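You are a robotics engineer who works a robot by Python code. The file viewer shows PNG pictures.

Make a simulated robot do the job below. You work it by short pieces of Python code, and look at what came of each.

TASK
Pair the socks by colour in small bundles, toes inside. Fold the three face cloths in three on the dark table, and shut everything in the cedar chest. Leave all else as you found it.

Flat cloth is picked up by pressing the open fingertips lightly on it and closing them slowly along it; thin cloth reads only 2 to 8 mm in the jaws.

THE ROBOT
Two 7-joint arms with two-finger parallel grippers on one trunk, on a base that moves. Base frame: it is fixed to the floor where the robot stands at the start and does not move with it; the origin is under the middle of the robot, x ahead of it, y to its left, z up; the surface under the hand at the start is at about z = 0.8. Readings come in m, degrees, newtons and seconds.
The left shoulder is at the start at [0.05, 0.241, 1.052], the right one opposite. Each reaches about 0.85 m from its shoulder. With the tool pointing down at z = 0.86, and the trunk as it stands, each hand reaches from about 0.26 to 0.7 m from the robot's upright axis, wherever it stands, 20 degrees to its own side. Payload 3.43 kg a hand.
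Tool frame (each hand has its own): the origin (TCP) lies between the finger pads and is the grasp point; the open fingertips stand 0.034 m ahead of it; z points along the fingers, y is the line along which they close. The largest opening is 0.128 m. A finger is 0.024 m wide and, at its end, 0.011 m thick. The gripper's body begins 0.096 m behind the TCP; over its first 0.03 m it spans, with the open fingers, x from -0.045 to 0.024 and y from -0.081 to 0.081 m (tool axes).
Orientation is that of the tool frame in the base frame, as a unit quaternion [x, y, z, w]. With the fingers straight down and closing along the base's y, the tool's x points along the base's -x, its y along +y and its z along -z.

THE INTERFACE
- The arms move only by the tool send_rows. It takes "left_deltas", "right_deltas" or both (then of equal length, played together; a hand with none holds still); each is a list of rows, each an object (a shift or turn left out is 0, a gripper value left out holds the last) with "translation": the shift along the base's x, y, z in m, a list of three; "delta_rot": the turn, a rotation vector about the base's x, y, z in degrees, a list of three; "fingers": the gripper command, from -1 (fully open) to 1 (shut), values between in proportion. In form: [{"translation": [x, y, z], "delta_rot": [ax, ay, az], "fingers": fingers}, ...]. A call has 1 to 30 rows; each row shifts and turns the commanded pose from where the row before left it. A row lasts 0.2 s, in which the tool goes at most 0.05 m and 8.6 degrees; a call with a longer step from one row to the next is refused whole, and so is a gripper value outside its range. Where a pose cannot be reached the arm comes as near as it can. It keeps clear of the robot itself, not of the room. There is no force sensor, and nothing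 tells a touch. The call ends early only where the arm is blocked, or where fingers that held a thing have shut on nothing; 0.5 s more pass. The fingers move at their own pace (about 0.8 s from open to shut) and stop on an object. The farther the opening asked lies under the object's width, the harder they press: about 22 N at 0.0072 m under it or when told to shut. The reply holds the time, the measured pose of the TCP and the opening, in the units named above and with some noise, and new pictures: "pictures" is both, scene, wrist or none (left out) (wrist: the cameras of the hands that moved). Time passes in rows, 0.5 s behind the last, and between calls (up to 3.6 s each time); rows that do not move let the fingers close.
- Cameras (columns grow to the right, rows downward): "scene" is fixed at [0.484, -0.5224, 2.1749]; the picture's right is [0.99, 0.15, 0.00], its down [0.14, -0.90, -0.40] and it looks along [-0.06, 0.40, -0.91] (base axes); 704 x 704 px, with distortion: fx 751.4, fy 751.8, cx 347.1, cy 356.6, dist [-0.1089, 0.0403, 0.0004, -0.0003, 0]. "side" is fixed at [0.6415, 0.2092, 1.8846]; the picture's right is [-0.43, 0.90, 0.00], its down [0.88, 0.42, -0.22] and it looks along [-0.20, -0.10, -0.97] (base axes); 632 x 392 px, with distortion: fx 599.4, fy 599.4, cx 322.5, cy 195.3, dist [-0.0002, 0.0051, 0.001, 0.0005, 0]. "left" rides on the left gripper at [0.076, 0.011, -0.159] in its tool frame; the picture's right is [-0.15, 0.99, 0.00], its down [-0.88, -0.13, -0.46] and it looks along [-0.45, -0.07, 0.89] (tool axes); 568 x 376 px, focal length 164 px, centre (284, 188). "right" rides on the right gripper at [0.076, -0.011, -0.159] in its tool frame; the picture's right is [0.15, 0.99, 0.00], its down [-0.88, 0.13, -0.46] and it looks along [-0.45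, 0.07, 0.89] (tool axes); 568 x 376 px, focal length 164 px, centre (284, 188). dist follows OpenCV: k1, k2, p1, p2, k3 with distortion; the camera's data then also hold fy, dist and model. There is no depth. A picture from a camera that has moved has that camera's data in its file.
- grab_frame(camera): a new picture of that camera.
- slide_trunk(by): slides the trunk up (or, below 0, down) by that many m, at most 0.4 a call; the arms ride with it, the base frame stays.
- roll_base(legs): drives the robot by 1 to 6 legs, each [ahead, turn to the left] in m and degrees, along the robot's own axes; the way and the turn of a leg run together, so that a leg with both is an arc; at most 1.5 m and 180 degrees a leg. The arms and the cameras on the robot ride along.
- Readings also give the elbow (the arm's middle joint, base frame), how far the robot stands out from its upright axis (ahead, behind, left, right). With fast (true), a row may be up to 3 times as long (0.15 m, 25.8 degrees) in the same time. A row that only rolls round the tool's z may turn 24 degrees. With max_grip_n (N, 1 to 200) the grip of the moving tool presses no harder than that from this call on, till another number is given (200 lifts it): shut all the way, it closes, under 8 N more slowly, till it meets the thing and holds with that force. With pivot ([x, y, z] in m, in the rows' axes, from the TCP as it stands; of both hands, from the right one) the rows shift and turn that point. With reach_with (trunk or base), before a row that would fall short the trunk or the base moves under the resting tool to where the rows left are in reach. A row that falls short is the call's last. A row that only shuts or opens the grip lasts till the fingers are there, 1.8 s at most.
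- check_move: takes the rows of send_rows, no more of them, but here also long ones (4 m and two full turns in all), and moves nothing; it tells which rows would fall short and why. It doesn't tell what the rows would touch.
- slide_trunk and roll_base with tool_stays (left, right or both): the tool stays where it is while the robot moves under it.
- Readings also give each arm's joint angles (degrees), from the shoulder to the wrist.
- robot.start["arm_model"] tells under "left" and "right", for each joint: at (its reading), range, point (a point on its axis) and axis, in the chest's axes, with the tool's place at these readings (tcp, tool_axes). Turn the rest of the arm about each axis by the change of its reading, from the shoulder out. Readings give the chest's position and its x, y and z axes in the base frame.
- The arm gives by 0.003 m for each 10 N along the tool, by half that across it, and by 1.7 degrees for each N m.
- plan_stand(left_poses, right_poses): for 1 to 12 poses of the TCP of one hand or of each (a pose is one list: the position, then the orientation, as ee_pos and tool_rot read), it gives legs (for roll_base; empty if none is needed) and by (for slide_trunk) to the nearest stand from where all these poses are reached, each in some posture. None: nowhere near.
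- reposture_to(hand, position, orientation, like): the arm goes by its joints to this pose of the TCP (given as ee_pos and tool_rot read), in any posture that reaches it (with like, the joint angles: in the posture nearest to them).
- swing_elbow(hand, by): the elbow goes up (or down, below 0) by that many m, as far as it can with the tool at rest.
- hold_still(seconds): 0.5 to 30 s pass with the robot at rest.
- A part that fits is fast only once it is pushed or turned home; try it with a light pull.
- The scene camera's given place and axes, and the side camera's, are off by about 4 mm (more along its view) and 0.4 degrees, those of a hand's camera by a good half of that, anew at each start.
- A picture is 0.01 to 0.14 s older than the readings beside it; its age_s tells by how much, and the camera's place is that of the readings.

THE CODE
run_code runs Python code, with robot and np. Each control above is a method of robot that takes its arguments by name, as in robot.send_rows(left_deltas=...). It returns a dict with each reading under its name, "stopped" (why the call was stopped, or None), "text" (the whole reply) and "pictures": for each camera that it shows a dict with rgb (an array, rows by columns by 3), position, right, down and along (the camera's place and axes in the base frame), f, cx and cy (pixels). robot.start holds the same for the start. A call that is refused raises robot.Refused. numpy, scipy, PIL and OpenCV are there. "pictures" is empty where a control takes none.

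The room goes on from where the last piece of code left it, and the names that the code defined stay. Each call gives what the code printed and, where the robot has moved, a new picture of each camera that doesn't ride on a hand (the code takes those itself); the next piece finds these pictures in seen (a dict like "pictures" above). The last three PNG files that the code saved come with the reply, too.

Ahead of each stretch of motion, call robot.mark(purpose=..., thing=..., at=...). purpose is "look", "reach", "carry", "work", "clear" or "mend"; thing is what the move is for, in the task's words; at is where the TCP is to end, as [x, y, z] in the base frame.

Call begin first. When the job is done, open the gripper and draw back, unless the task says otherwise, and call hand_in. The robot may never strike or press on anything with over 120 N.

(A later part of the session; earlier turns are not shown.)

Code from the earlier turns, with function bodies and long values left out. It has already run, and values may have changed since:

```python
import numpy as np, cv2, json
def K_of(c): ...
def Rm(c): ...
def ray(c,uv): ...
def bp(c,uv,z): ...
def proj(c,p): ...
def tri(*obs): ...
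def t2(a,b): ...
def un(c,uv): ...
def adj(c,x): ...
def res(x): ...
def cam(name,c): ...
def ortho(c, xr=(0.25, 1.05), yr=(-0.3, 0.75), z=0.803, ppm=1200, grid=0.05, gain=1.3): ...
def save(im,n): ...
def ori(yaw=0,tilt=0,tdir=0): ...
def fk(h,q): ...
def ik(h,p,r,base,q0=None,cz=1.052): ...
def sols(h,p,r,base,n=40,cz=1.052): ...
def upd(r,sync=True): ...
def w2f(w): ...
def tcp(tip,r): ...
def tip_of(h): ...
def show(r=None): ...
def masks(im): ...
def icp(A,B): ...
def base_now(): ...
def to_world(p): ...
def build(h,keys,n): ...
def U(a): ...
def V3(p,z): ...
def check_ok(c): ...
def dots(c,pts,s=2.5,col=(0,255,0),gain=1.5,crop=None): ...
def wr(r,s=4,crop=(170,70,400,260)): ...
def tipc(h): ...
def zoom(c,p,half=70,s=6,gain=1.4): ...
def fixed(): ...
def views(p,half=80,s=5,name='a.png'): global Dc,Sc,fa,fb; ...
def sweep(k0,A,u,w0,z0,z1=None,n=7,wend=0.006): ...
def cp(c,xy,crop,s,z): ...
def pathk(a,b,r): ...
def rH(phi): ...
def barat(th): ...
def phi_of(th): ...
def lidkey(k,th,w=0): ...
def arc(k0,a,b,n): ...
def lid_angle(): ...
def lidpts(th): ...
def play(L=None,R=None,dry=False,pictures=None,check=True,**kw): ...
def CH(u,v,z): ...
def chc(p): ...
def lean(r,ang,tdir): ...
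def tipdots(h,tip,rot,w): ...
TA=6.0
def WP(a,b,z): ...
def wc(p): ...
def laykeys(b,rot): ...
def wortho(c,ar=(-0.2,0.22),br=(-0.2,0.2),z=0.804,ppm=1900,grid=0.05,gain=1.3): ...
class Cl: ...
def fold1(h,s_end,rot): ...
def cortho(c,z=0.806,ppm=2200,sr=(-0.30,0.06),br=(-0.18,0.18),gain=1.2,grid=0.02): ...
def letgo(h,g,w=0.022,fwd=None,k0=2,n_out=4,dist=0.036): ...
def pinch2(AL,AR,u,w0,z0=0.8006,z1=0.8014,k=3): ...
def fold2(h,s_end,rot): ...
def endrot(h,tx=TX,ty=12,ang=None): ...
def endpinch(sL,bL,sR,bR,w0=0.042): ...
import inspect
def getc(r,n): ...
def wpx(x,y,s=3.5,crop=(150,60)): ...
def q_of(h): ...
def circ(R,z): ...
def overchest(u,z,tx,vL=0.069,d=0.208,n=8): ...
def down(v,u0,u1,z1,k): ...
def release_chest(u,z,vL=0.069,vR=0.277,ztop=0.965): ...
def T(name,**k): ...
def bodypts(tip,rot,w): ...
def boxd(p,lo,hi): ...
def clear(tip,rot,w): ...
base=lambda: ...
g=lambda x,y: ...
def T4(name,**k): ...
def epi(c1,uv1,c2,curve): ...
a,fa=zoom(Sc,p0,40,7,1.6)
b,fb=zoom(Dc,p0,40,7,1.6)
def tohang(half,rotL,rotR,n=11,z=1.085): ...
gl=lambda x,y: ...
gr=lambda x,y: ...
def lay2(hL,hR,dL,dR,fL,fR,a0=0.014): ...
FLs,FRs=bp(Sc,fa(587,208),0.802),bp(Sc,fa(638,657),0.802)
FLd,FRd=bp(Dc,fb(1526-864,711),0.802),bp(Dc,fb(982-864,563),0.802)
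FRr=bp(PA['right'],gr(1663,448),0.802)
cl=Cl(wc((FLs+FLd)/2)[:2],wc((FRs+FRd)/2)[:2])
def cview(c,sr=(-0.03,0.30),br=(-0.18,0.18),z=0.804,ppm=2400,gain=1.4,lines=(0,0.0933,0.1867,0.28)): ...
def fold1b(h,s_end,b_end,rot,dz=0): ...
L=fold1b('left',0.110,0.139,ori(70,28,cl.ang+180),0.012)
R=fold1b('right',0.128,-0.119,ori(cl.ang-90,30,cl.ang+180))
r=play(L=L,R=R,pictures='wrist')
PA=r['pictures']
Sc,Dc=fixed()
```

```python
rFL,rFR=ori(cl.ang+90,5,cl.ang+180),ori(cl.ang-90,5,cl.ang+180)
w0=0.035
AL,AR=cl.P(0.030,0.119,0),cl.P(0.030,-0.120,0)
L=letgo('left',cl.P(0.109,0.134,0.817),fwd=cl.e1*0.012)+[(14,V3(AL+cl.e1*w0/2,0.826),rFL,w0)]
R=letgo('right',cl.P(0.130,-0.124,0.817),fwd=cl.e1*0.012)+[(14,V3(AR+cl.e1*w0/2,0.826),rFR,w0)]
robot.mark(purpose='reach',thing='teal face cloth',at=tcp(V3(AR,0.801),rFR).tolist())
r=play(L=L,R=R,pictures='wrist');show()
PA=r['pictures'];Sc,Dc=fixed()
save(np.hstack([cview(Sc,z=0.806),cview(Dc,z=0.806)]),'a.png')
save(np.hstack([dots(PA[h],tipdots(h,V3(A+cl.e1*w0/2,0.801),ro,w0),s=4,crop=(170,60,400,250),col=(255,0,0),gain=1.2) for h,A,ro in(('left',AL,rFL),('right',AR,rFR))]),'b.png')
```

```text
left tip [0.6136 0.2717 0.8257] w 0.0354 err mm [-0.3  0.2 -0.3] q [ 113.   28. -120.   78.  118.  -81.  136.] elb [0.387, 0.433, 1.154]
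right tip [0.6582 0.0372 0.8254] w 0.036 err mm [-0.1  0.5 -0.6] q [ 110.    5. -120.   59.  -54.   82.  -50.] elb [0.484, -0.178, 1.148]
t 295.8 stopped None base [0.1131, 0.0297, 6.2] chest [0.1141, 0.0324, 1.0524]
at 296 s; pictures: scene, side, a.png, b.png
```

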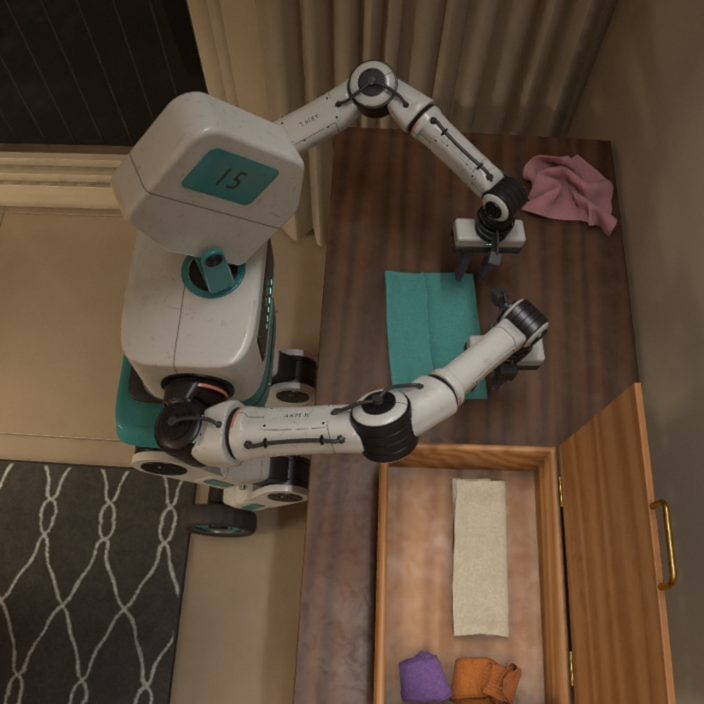

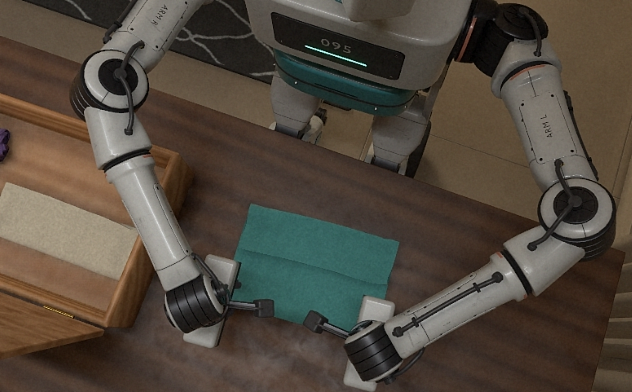

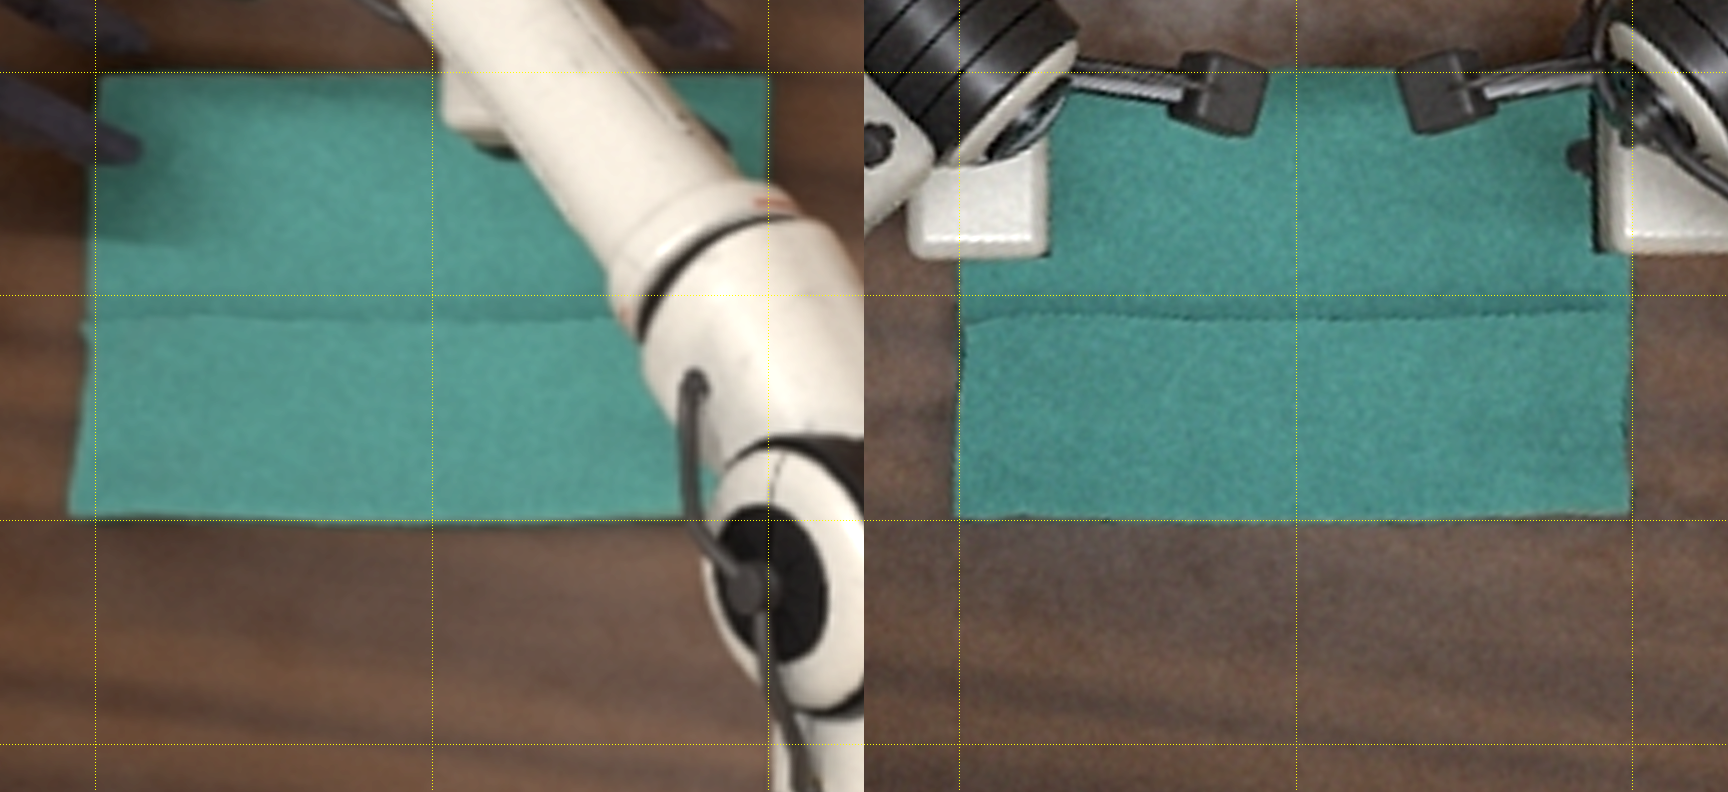

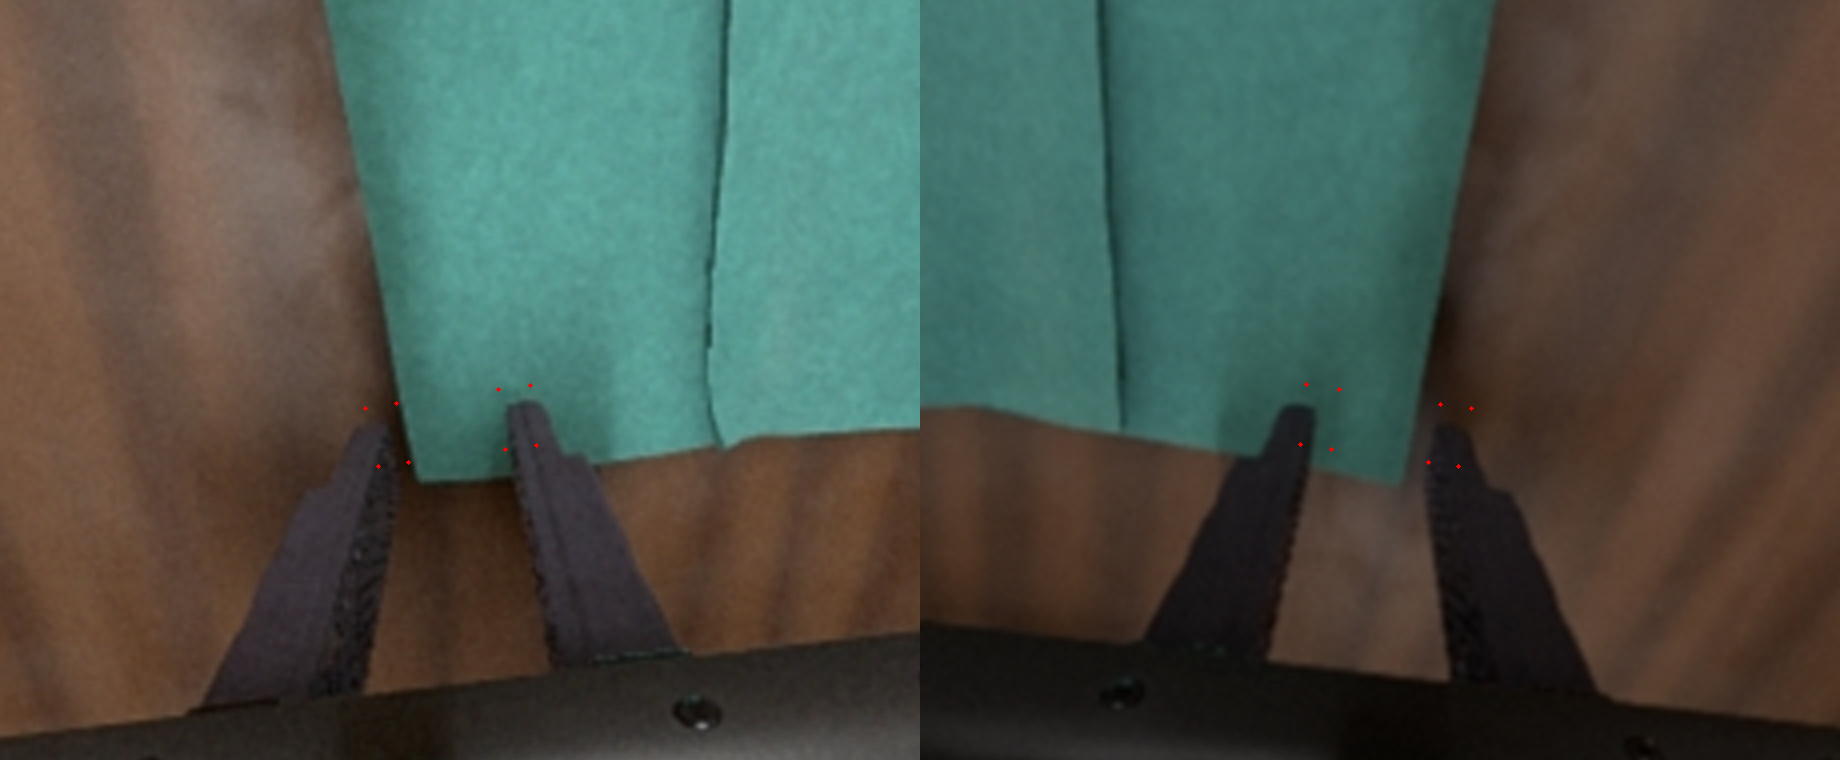

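```python
AL,AR=cl.P(0.028,0.119,0),cl.P(0.031,-0.120,0)
robot.mark(purpose='reach',thing='teal face cloth',at=tcp(V3(AR,0.801),rFR).tolist())
r=play(**pinch2(AL,AR,cl.e1,w0),pictures='wrist');show()
save(wr(r,s=4,crop=(170,60,400,250)),'b.png')
```

```text
left tip [0.6012 0.2691 0.8032] w 0.0051 err mm [-0.2 -0.1  1.8] q [ 113.   29. -122.   82.  117.  -76.  138.] elb [0.385, 0.439, 1.151]
right tip [0.6427 0.0341 0.8029] w 0.0048 err mm [-0.   0.2  1.5] q [ 109.    7. -121.   66.  -56.   77.  -46.] elb [0.486, -0.192, 1.146]
t 303.2 stopped None base [0.1131, 0.0297, 6.2] chest [0.1138, 0.0323, 1.0521]
at 303 s; pictures: scene, side, b.png
```

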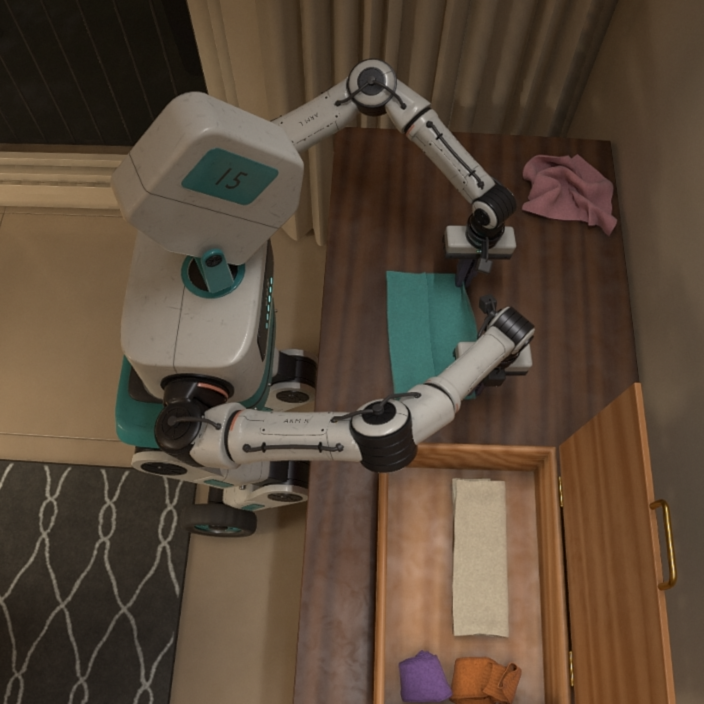

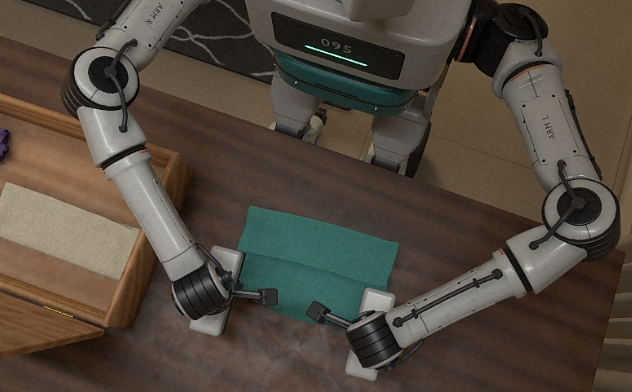

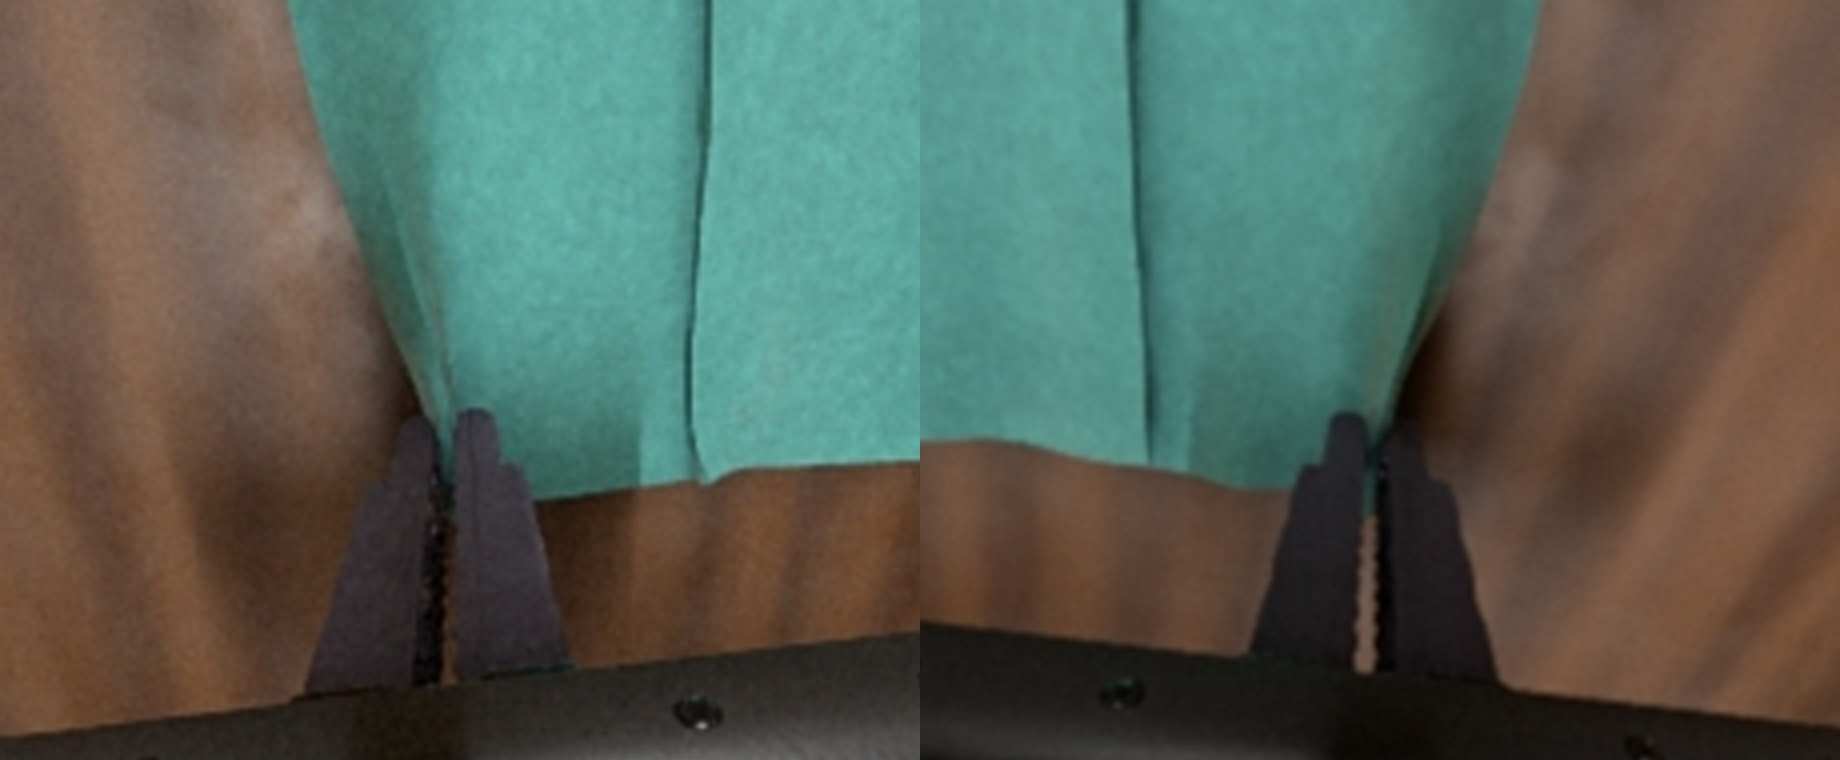

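```python
L=fold2('left',0.148,ori(cl.ang+84,22,cl.ang));R=fold2('right',0.147,ori(cl.ang-90,22,cl.ang))
robot.mark(purpose='work',thing='teal face cloth',at=tcp(R[-1][1],R[-1][2]).tolist())
r=play(L=L,R=R,pictures='wrist');show()
PA=r['pictures'];Sc,Dc=fixed()
save(np.hstack([cview(Sc,z=0.81),cview(Dc,z=0.81)]),'a.png')
save(wr(r,s=3.2,crop=(140,20,430,260)),'b.png')
```

```text
left tip [0.4801 0.2463 0.8261] w 0.0048 err mm [-0.7 -0.1  0.1] q [  73.   46.  -66.  139.   68. -107.  173.] elb [0.333, 0.512, 0.993]
right tip [0.5255 0.0123 0.8263] w 0.0048 err mm [-0.7  0.6  0.3] q [ 137.   14. -129.  127.  -88.   49.    9.] elb [0.413, -0.241, 1.265]
t 307.3 stopped None base [0.1131, 0.0297, 6.2] chest [0.1141, 0.0324, 1.0522]
at 307 s; pictures: scene, side, a.png, b.png
```

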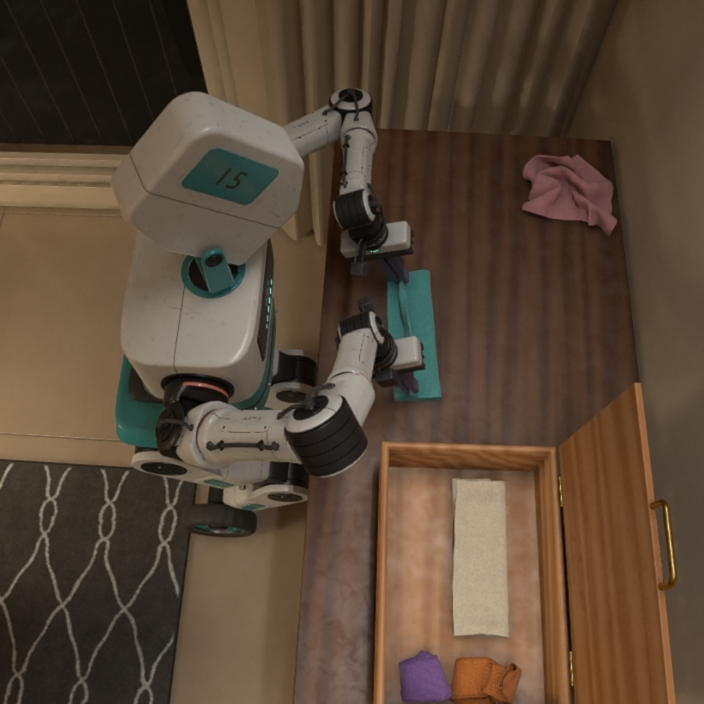

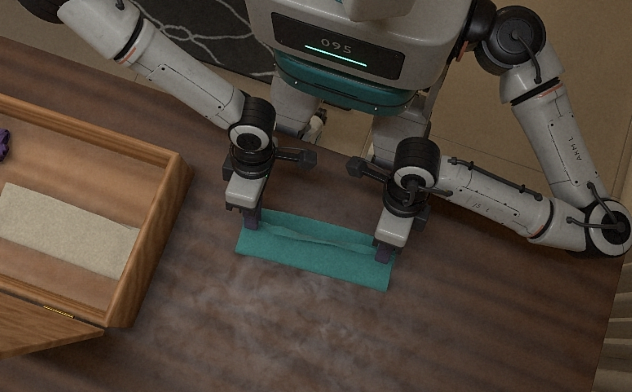

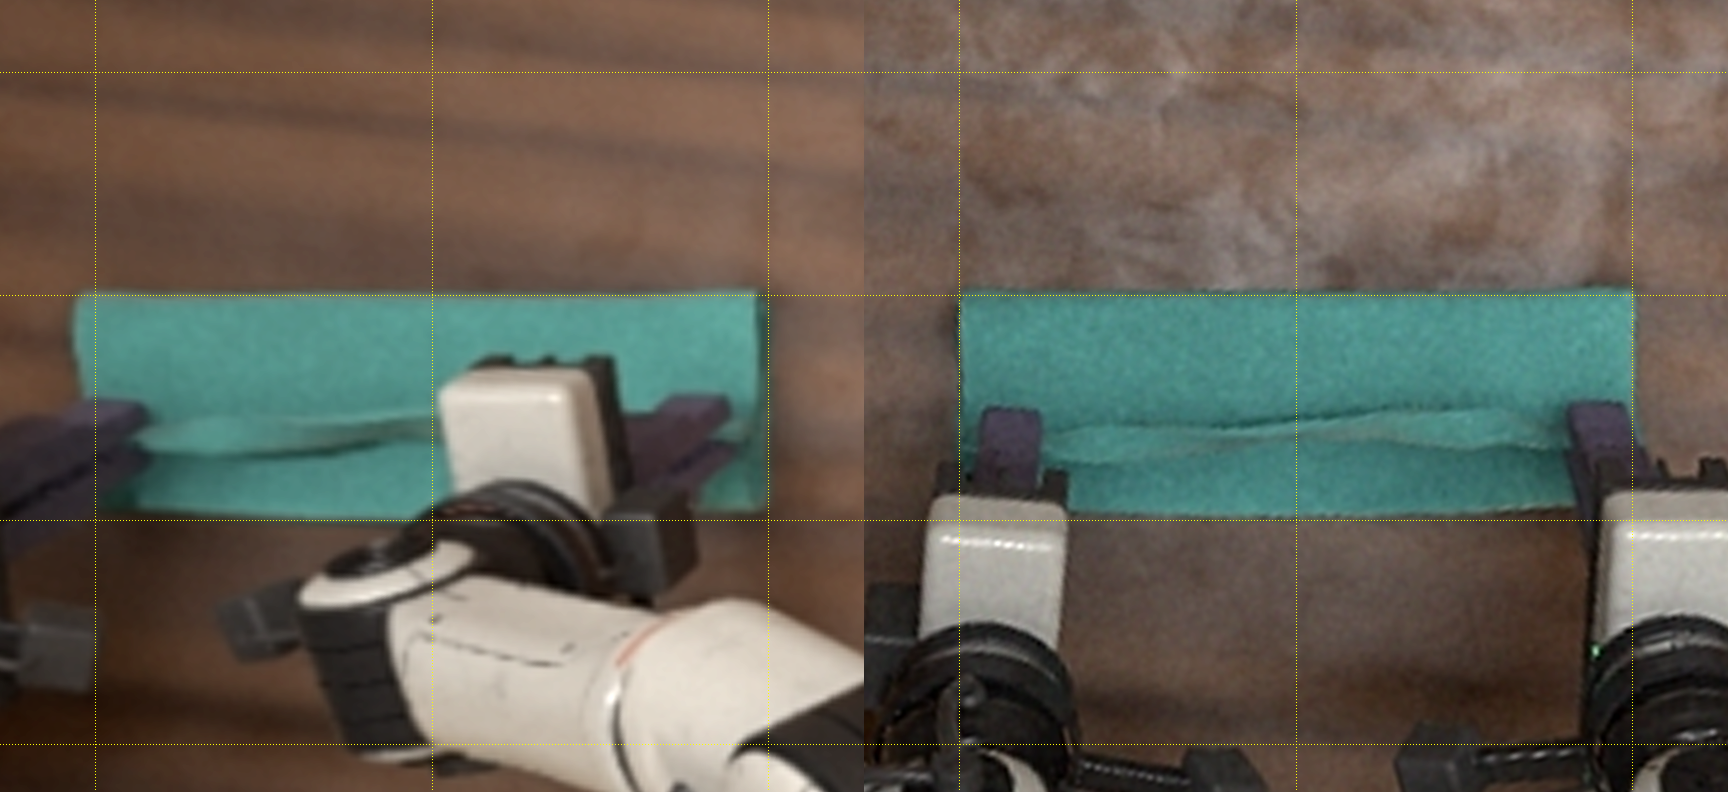

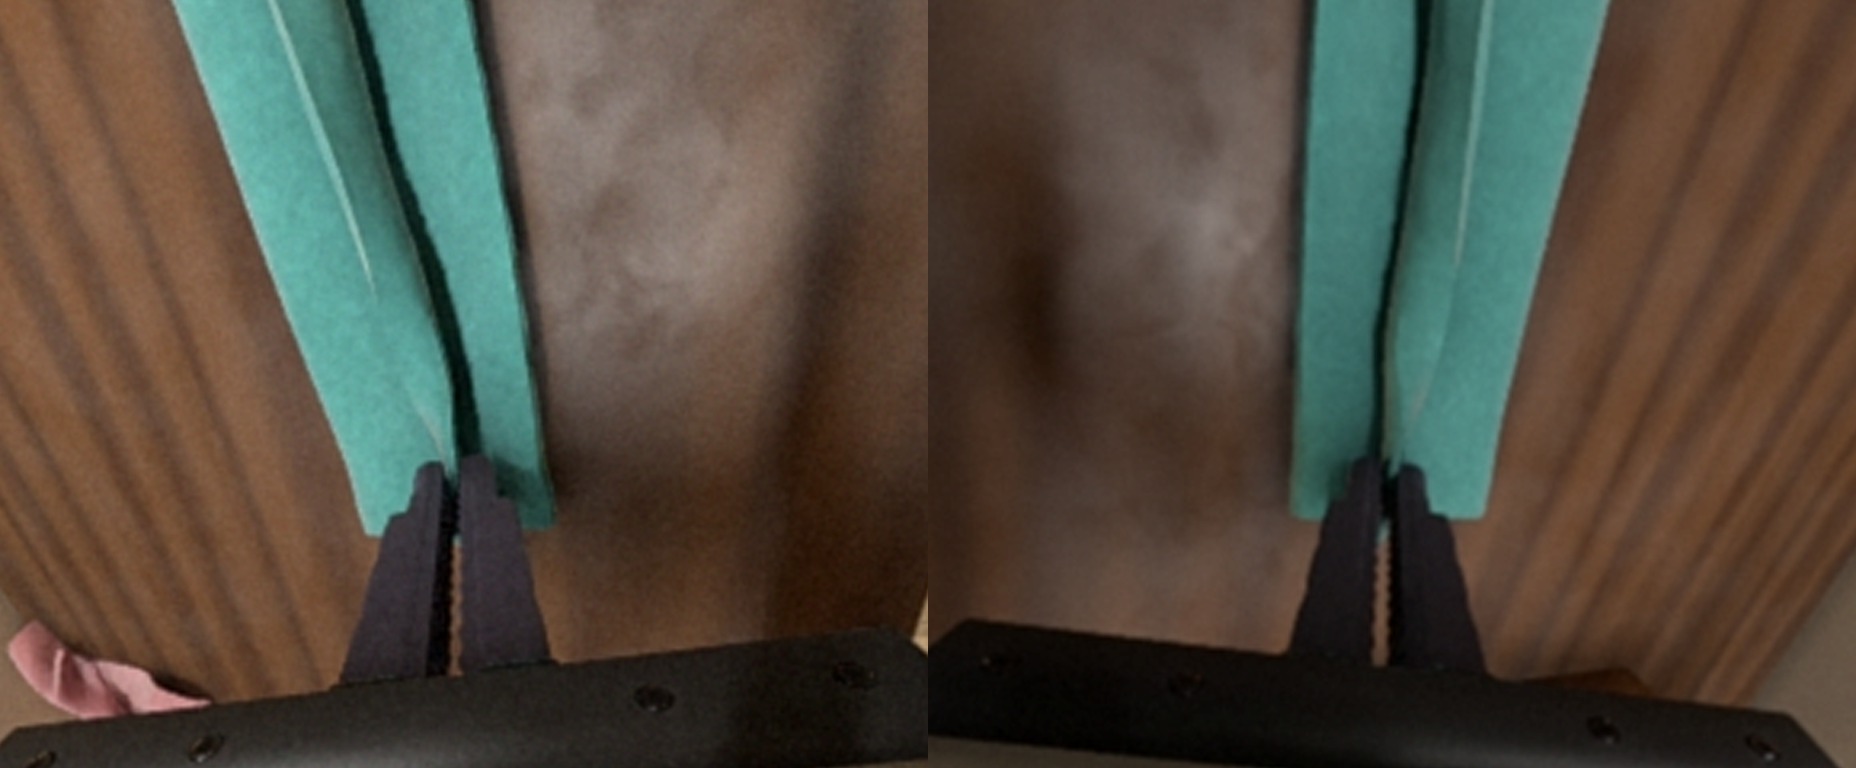

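```python
def letgo2(h,s,b,rot_out):
    ks=letgo(h,cl.P(s,b,0.824))[:3]
    return ks+[(8,cl.P(s+0.028,b,0.838),rot_out,0.022),(10,cl.P(s+0.036,b,0.858),None,0.03)]
eL,eR=endrot('left',11,14),endrot('right',11,14)
L=letgo2('left',0.147,0.119,ori(cl.ang+74,12,cl.ang))+[(19,cl.P(0.134,0.126,0.85),eL,0.048)]
R=letgo2('right',0.147,-0.121,ori(cl.ang-96,12,cl.ang))+[(19,cl.P(0.134,-0.126,0.85),eR,0.048)]
robot.mark(purpose='reach',thing='teal face cloth',at=tcp(cl.P(0.134,-0.105,0.809),eR).tolist())
print([clear(k[1],eR,0.048) for k in R[-1:]],clear(cl.P(0.134,-0.126,0.807),eR,0.048))
play(L=L,R=R,dry=True)
```

```text
[(np.float64(0.0303), np.float64(0.1389))] (np.float64(0.0154), np.float64(0.1389))
20 rows: every row is in reach
at 307 s; pictures: scene, side
```

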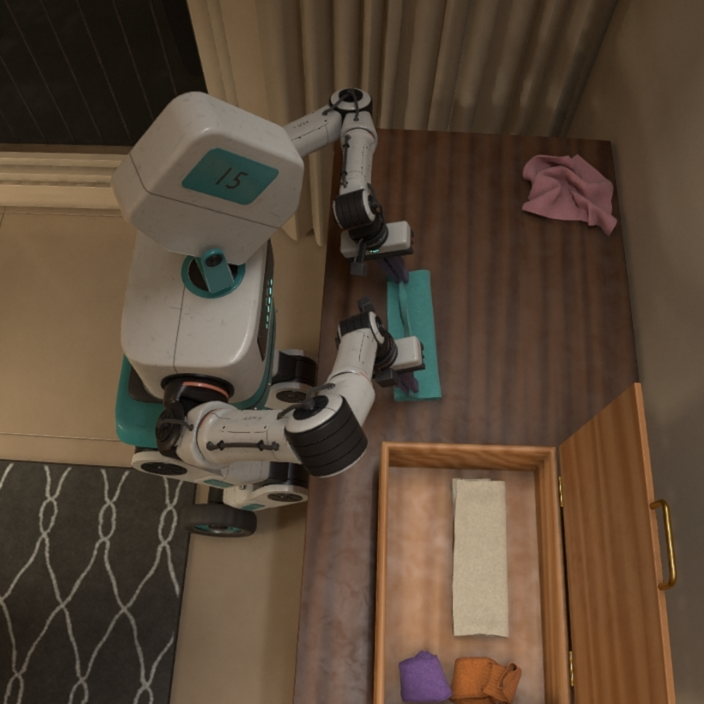

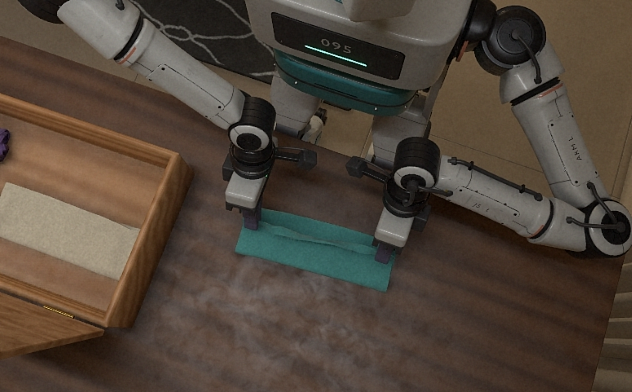

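```python
robot.mark(purpose='clear',thing='teal face cloth',at=tcp(R[-2][1],R[-3][2]).tolist())
r=play(L=L[:-1],R=R[:-1],pictures='wrist');show()
PA=r['pictures'];Sc,Dc=fixed()
save(np.hstack([cview(Sc,z=0.812),cview(Dc,z=0.812)]),'a.png')
save(wr(r,s=3.2,crop=(140,20,430,260)),'b.png')
```

```text
left tip [0.4456 0.2404 0.8581] w 0.0299 err mm [-0.8  0.5  0.1] q [  88.   48.  -72.  136.   90. -103.  165.] elb [0.336, 0.517, 1.052]
right tip [0.4905 0.0045 0.8577] w 0.0296 err mm [-0.5  0.5 -0.3] q [ 138.   20. -122.  124.  -68.   57.   -0.] elb [0.405, -0.269, 1.265]
t 309.9 stopped None base [0.1131, 0.0297, 6.2] chest [0.1141, 0.0323, 1.0517]
at 310 s; pictures: scene, side, a.png, b.png
```

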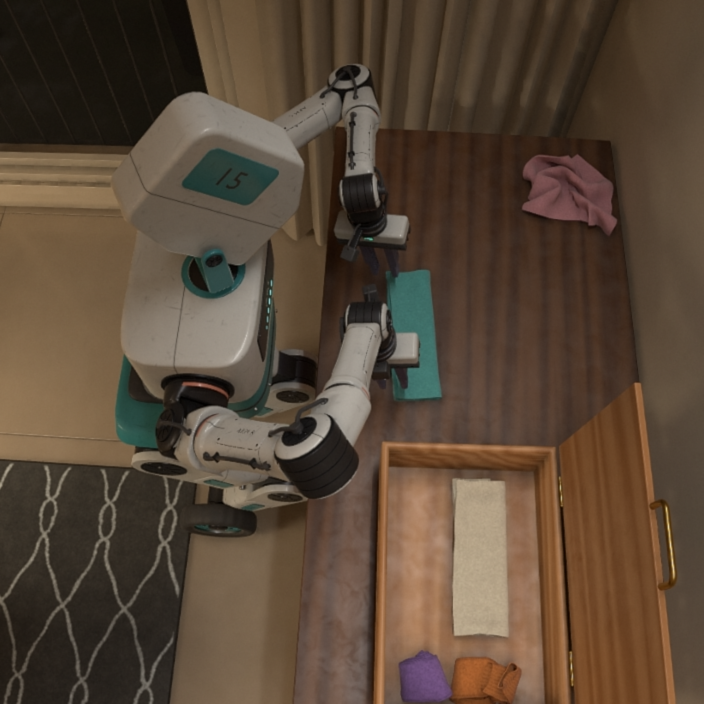

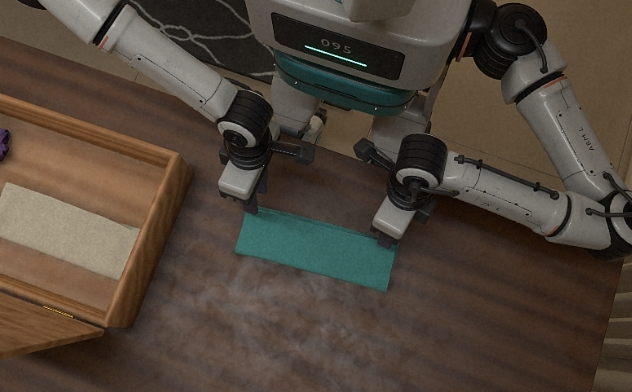

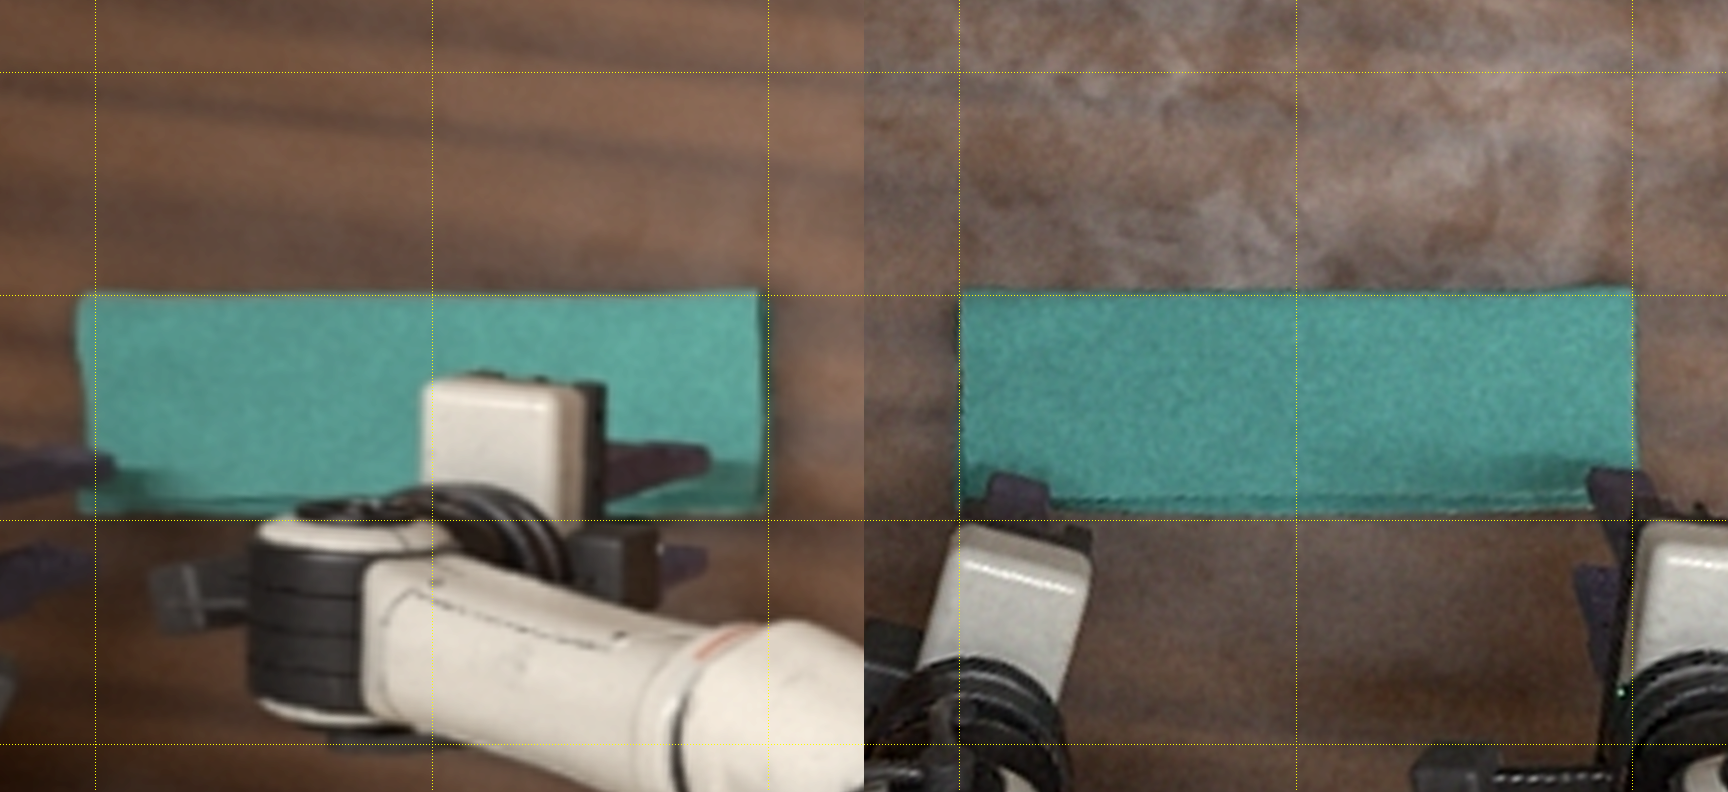

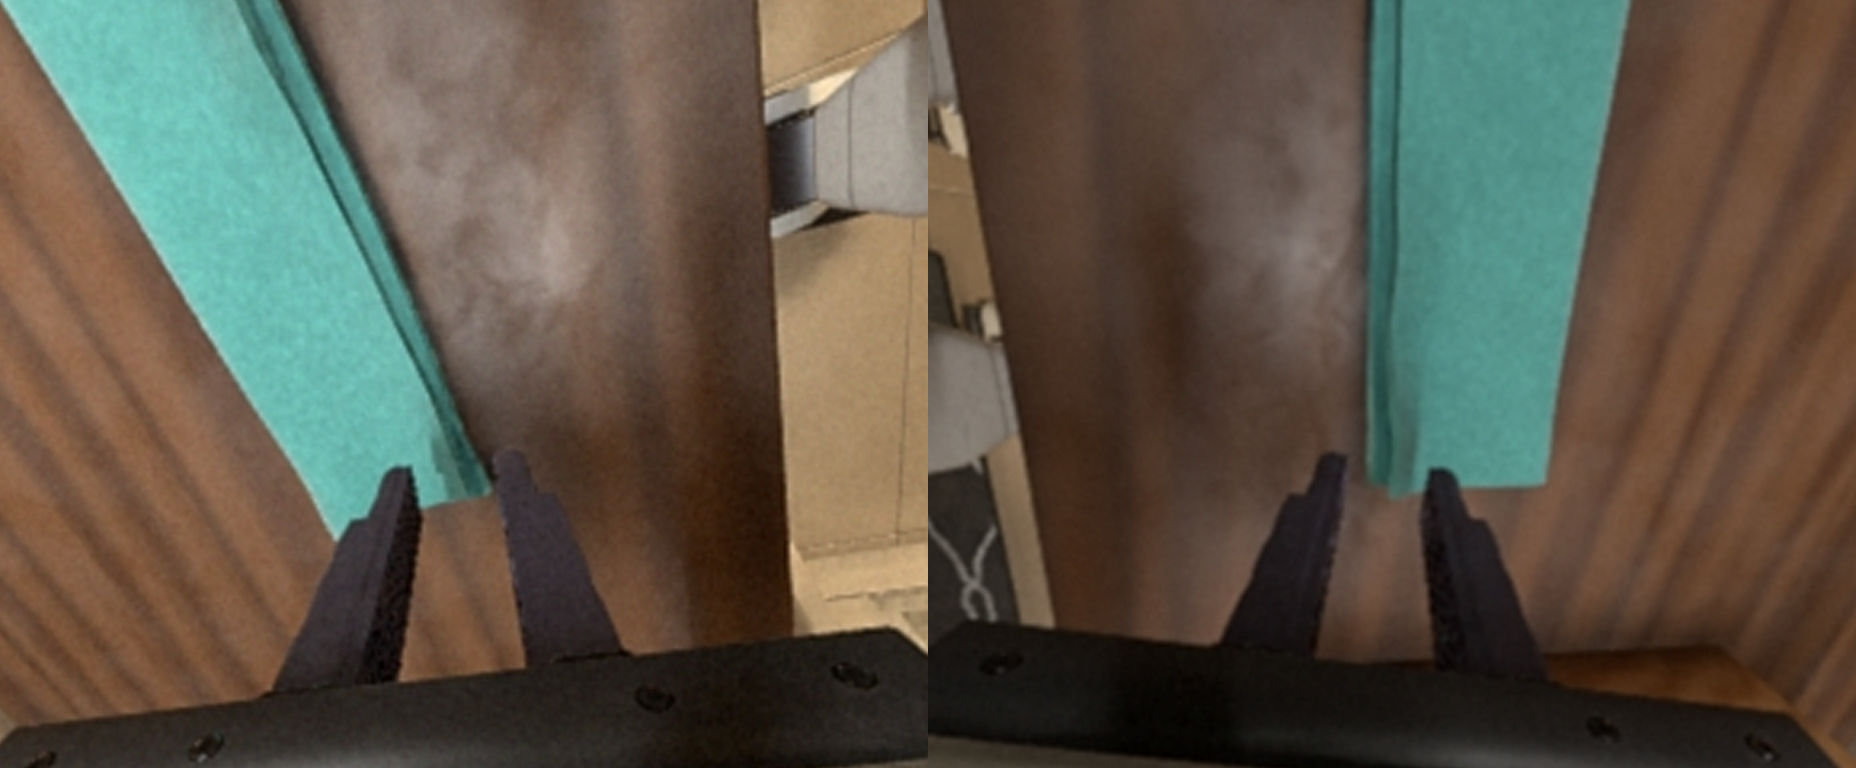

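```python
w0=0.048
sE=0.134
AL=cl.P(sE,0.1425+0.009-w0,0);AR=cl.P(sE,-0.1405-0.008+w0,0)
L=[(9,V3(AL+cl.e2*w0/2,0.835),eL,w0)];R=[(9,V3(AR-cl.e2*w0/2,0.835),eR,w0)]
L=[(5,cl.P(0.15,0.126,0.856),None,w0)]+L;R=[(5,cl.P(0.15,-0.123,0.856),None,w0)]+R
robot.mark(purpose='reach',thing='teal face cloth',at=tcp(V3(AR,0.809),eR).tolist())
r=play(L=L,R=R,pictures='wrist');show()
PA=r['pictures']
save(np.hstack([dots(PA[h],tipdots(h,V3(A+u*w0/2,0.8095),ro,w0),s=4.5,crop=(185,70,385,240),col=(255,0,0),gain=1.2) for h,A,u,ro in(('left',AL,cl.e2,eL),('right',AR,-cl.e2,eR))]),'b.png')
```

```text
left tip [0.4927 0.2576 0.8348] w 0.0466 err mm [-0.4  0.4 -0.3] q [ 78.  62. -68. 130.  87. -85.  72.] elb [0.269, 0.558, 1.027]
right tip [0.5394 0.0103 0.8351] w 0.0476 err mm [-0.3  0.6  0.1] q [ 131.   30. -128.  119.  -70.   46.   71.] elb [0.42, -0.321, 1.223]
t 312.9 stopped None base [0.1131, 0.0297, 6.2] chest [0.1141, 0.0324, 1.0522]
at 313 s; pictures: scene, side, b.png
```

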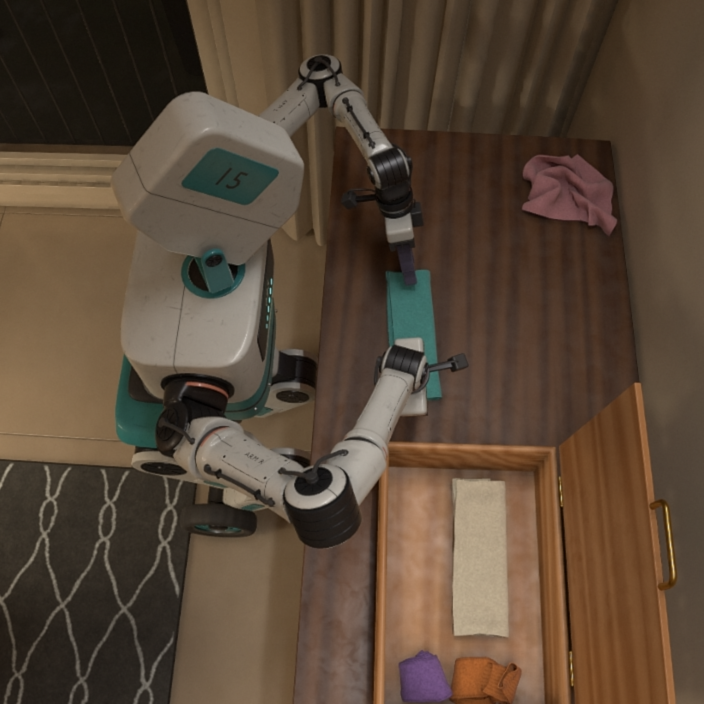

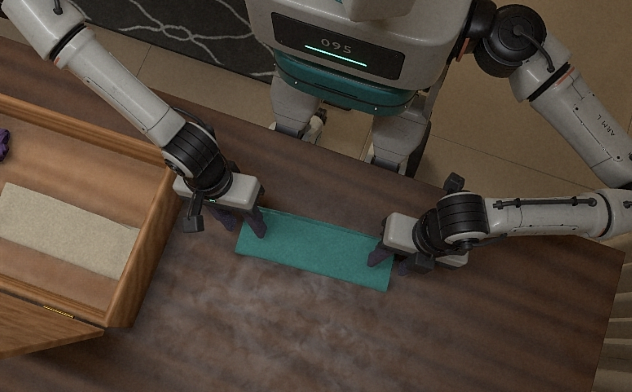

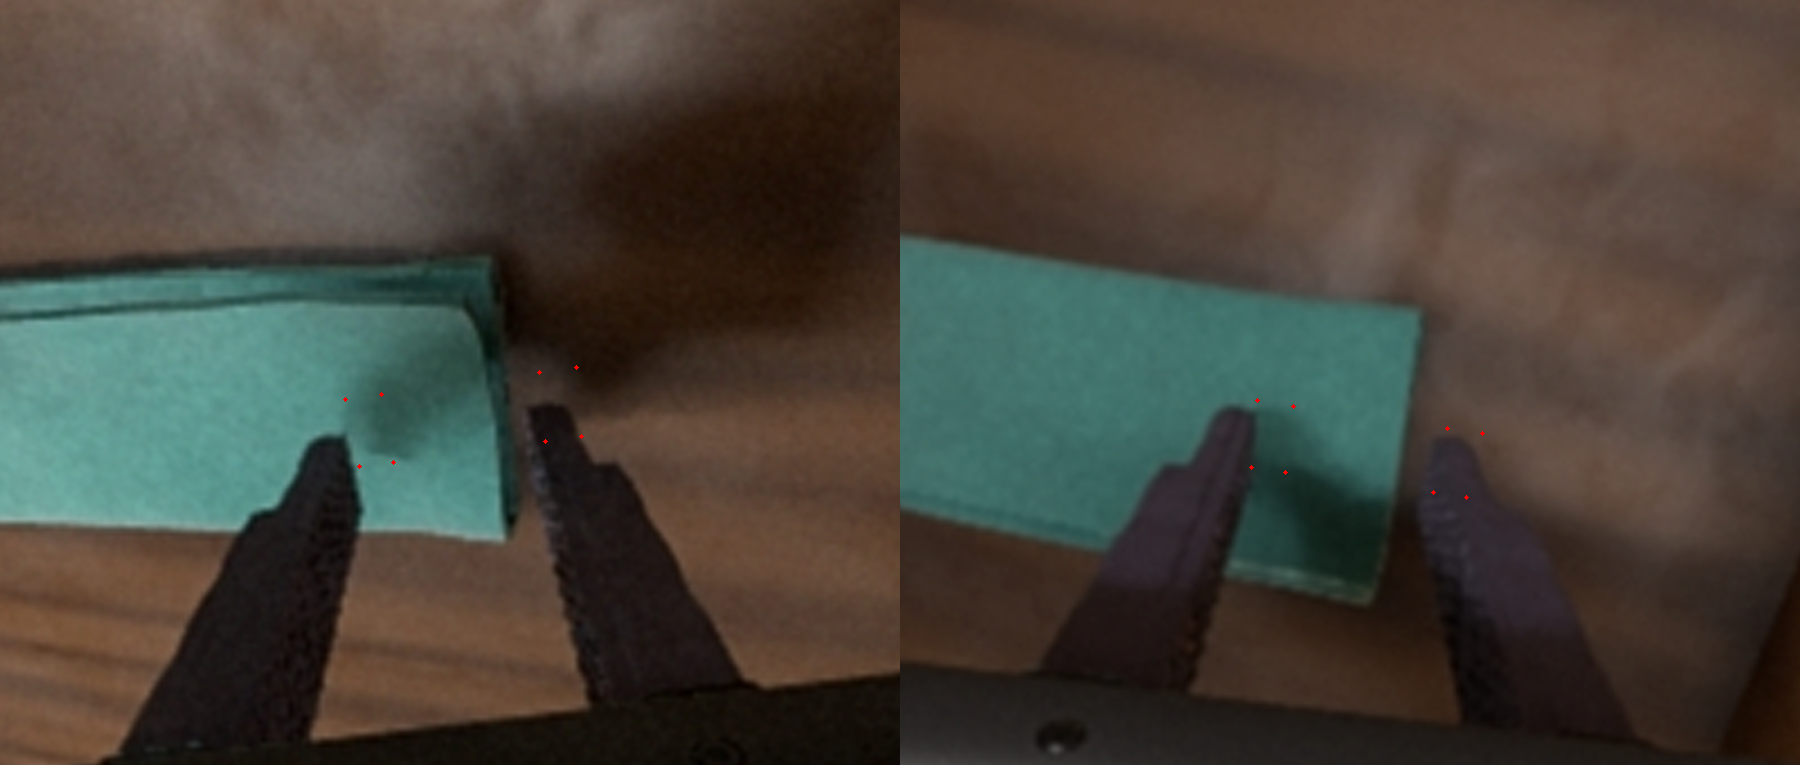

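```python
AL=cl.P(0.135,0.1425+0.008-w0,0);AR=cl.P(0.135,-0.1405-0.006+w0,0)
def endp(A,u): return [(3,V3(A+u*w0/2,0.8072),None,w0)]+sweep(3,A,u,w0,0.807,0.809,n=6,wend=0.007)
r=play(L=endp(AL,cl.e2),R=endp(AR,-cl.e2),pictures='wrist');show()
save(wr(r,s=4.5,crop=(185,70,385,240)),'b.png')
views(cl.P(0.135,0,0.81),half=90,s=4.5)
```

```text
left tip [0.4952 0.2367 0.8096] w 0.0133 err mm [-1.   0.8  0.5] q [ 76.  58. -71. 130.  81. -84.  76.] elb [0.285, 0.548, 1.014]
right tip [0.5344 0.0319 0.8095] w 0.0119 err mm [-0.4  0.2  0.5] q [ 125.   27. -126.  118.  -77.   45.   78.] elb [0.441, -0.302, 1.205]
t 316.3 stopped None base [0.1131, 0.0297, 6.2] chest [0.1138, 0.0323, 1.0522]
at 316 s; pictures: scene, side, b.png, a.png
```

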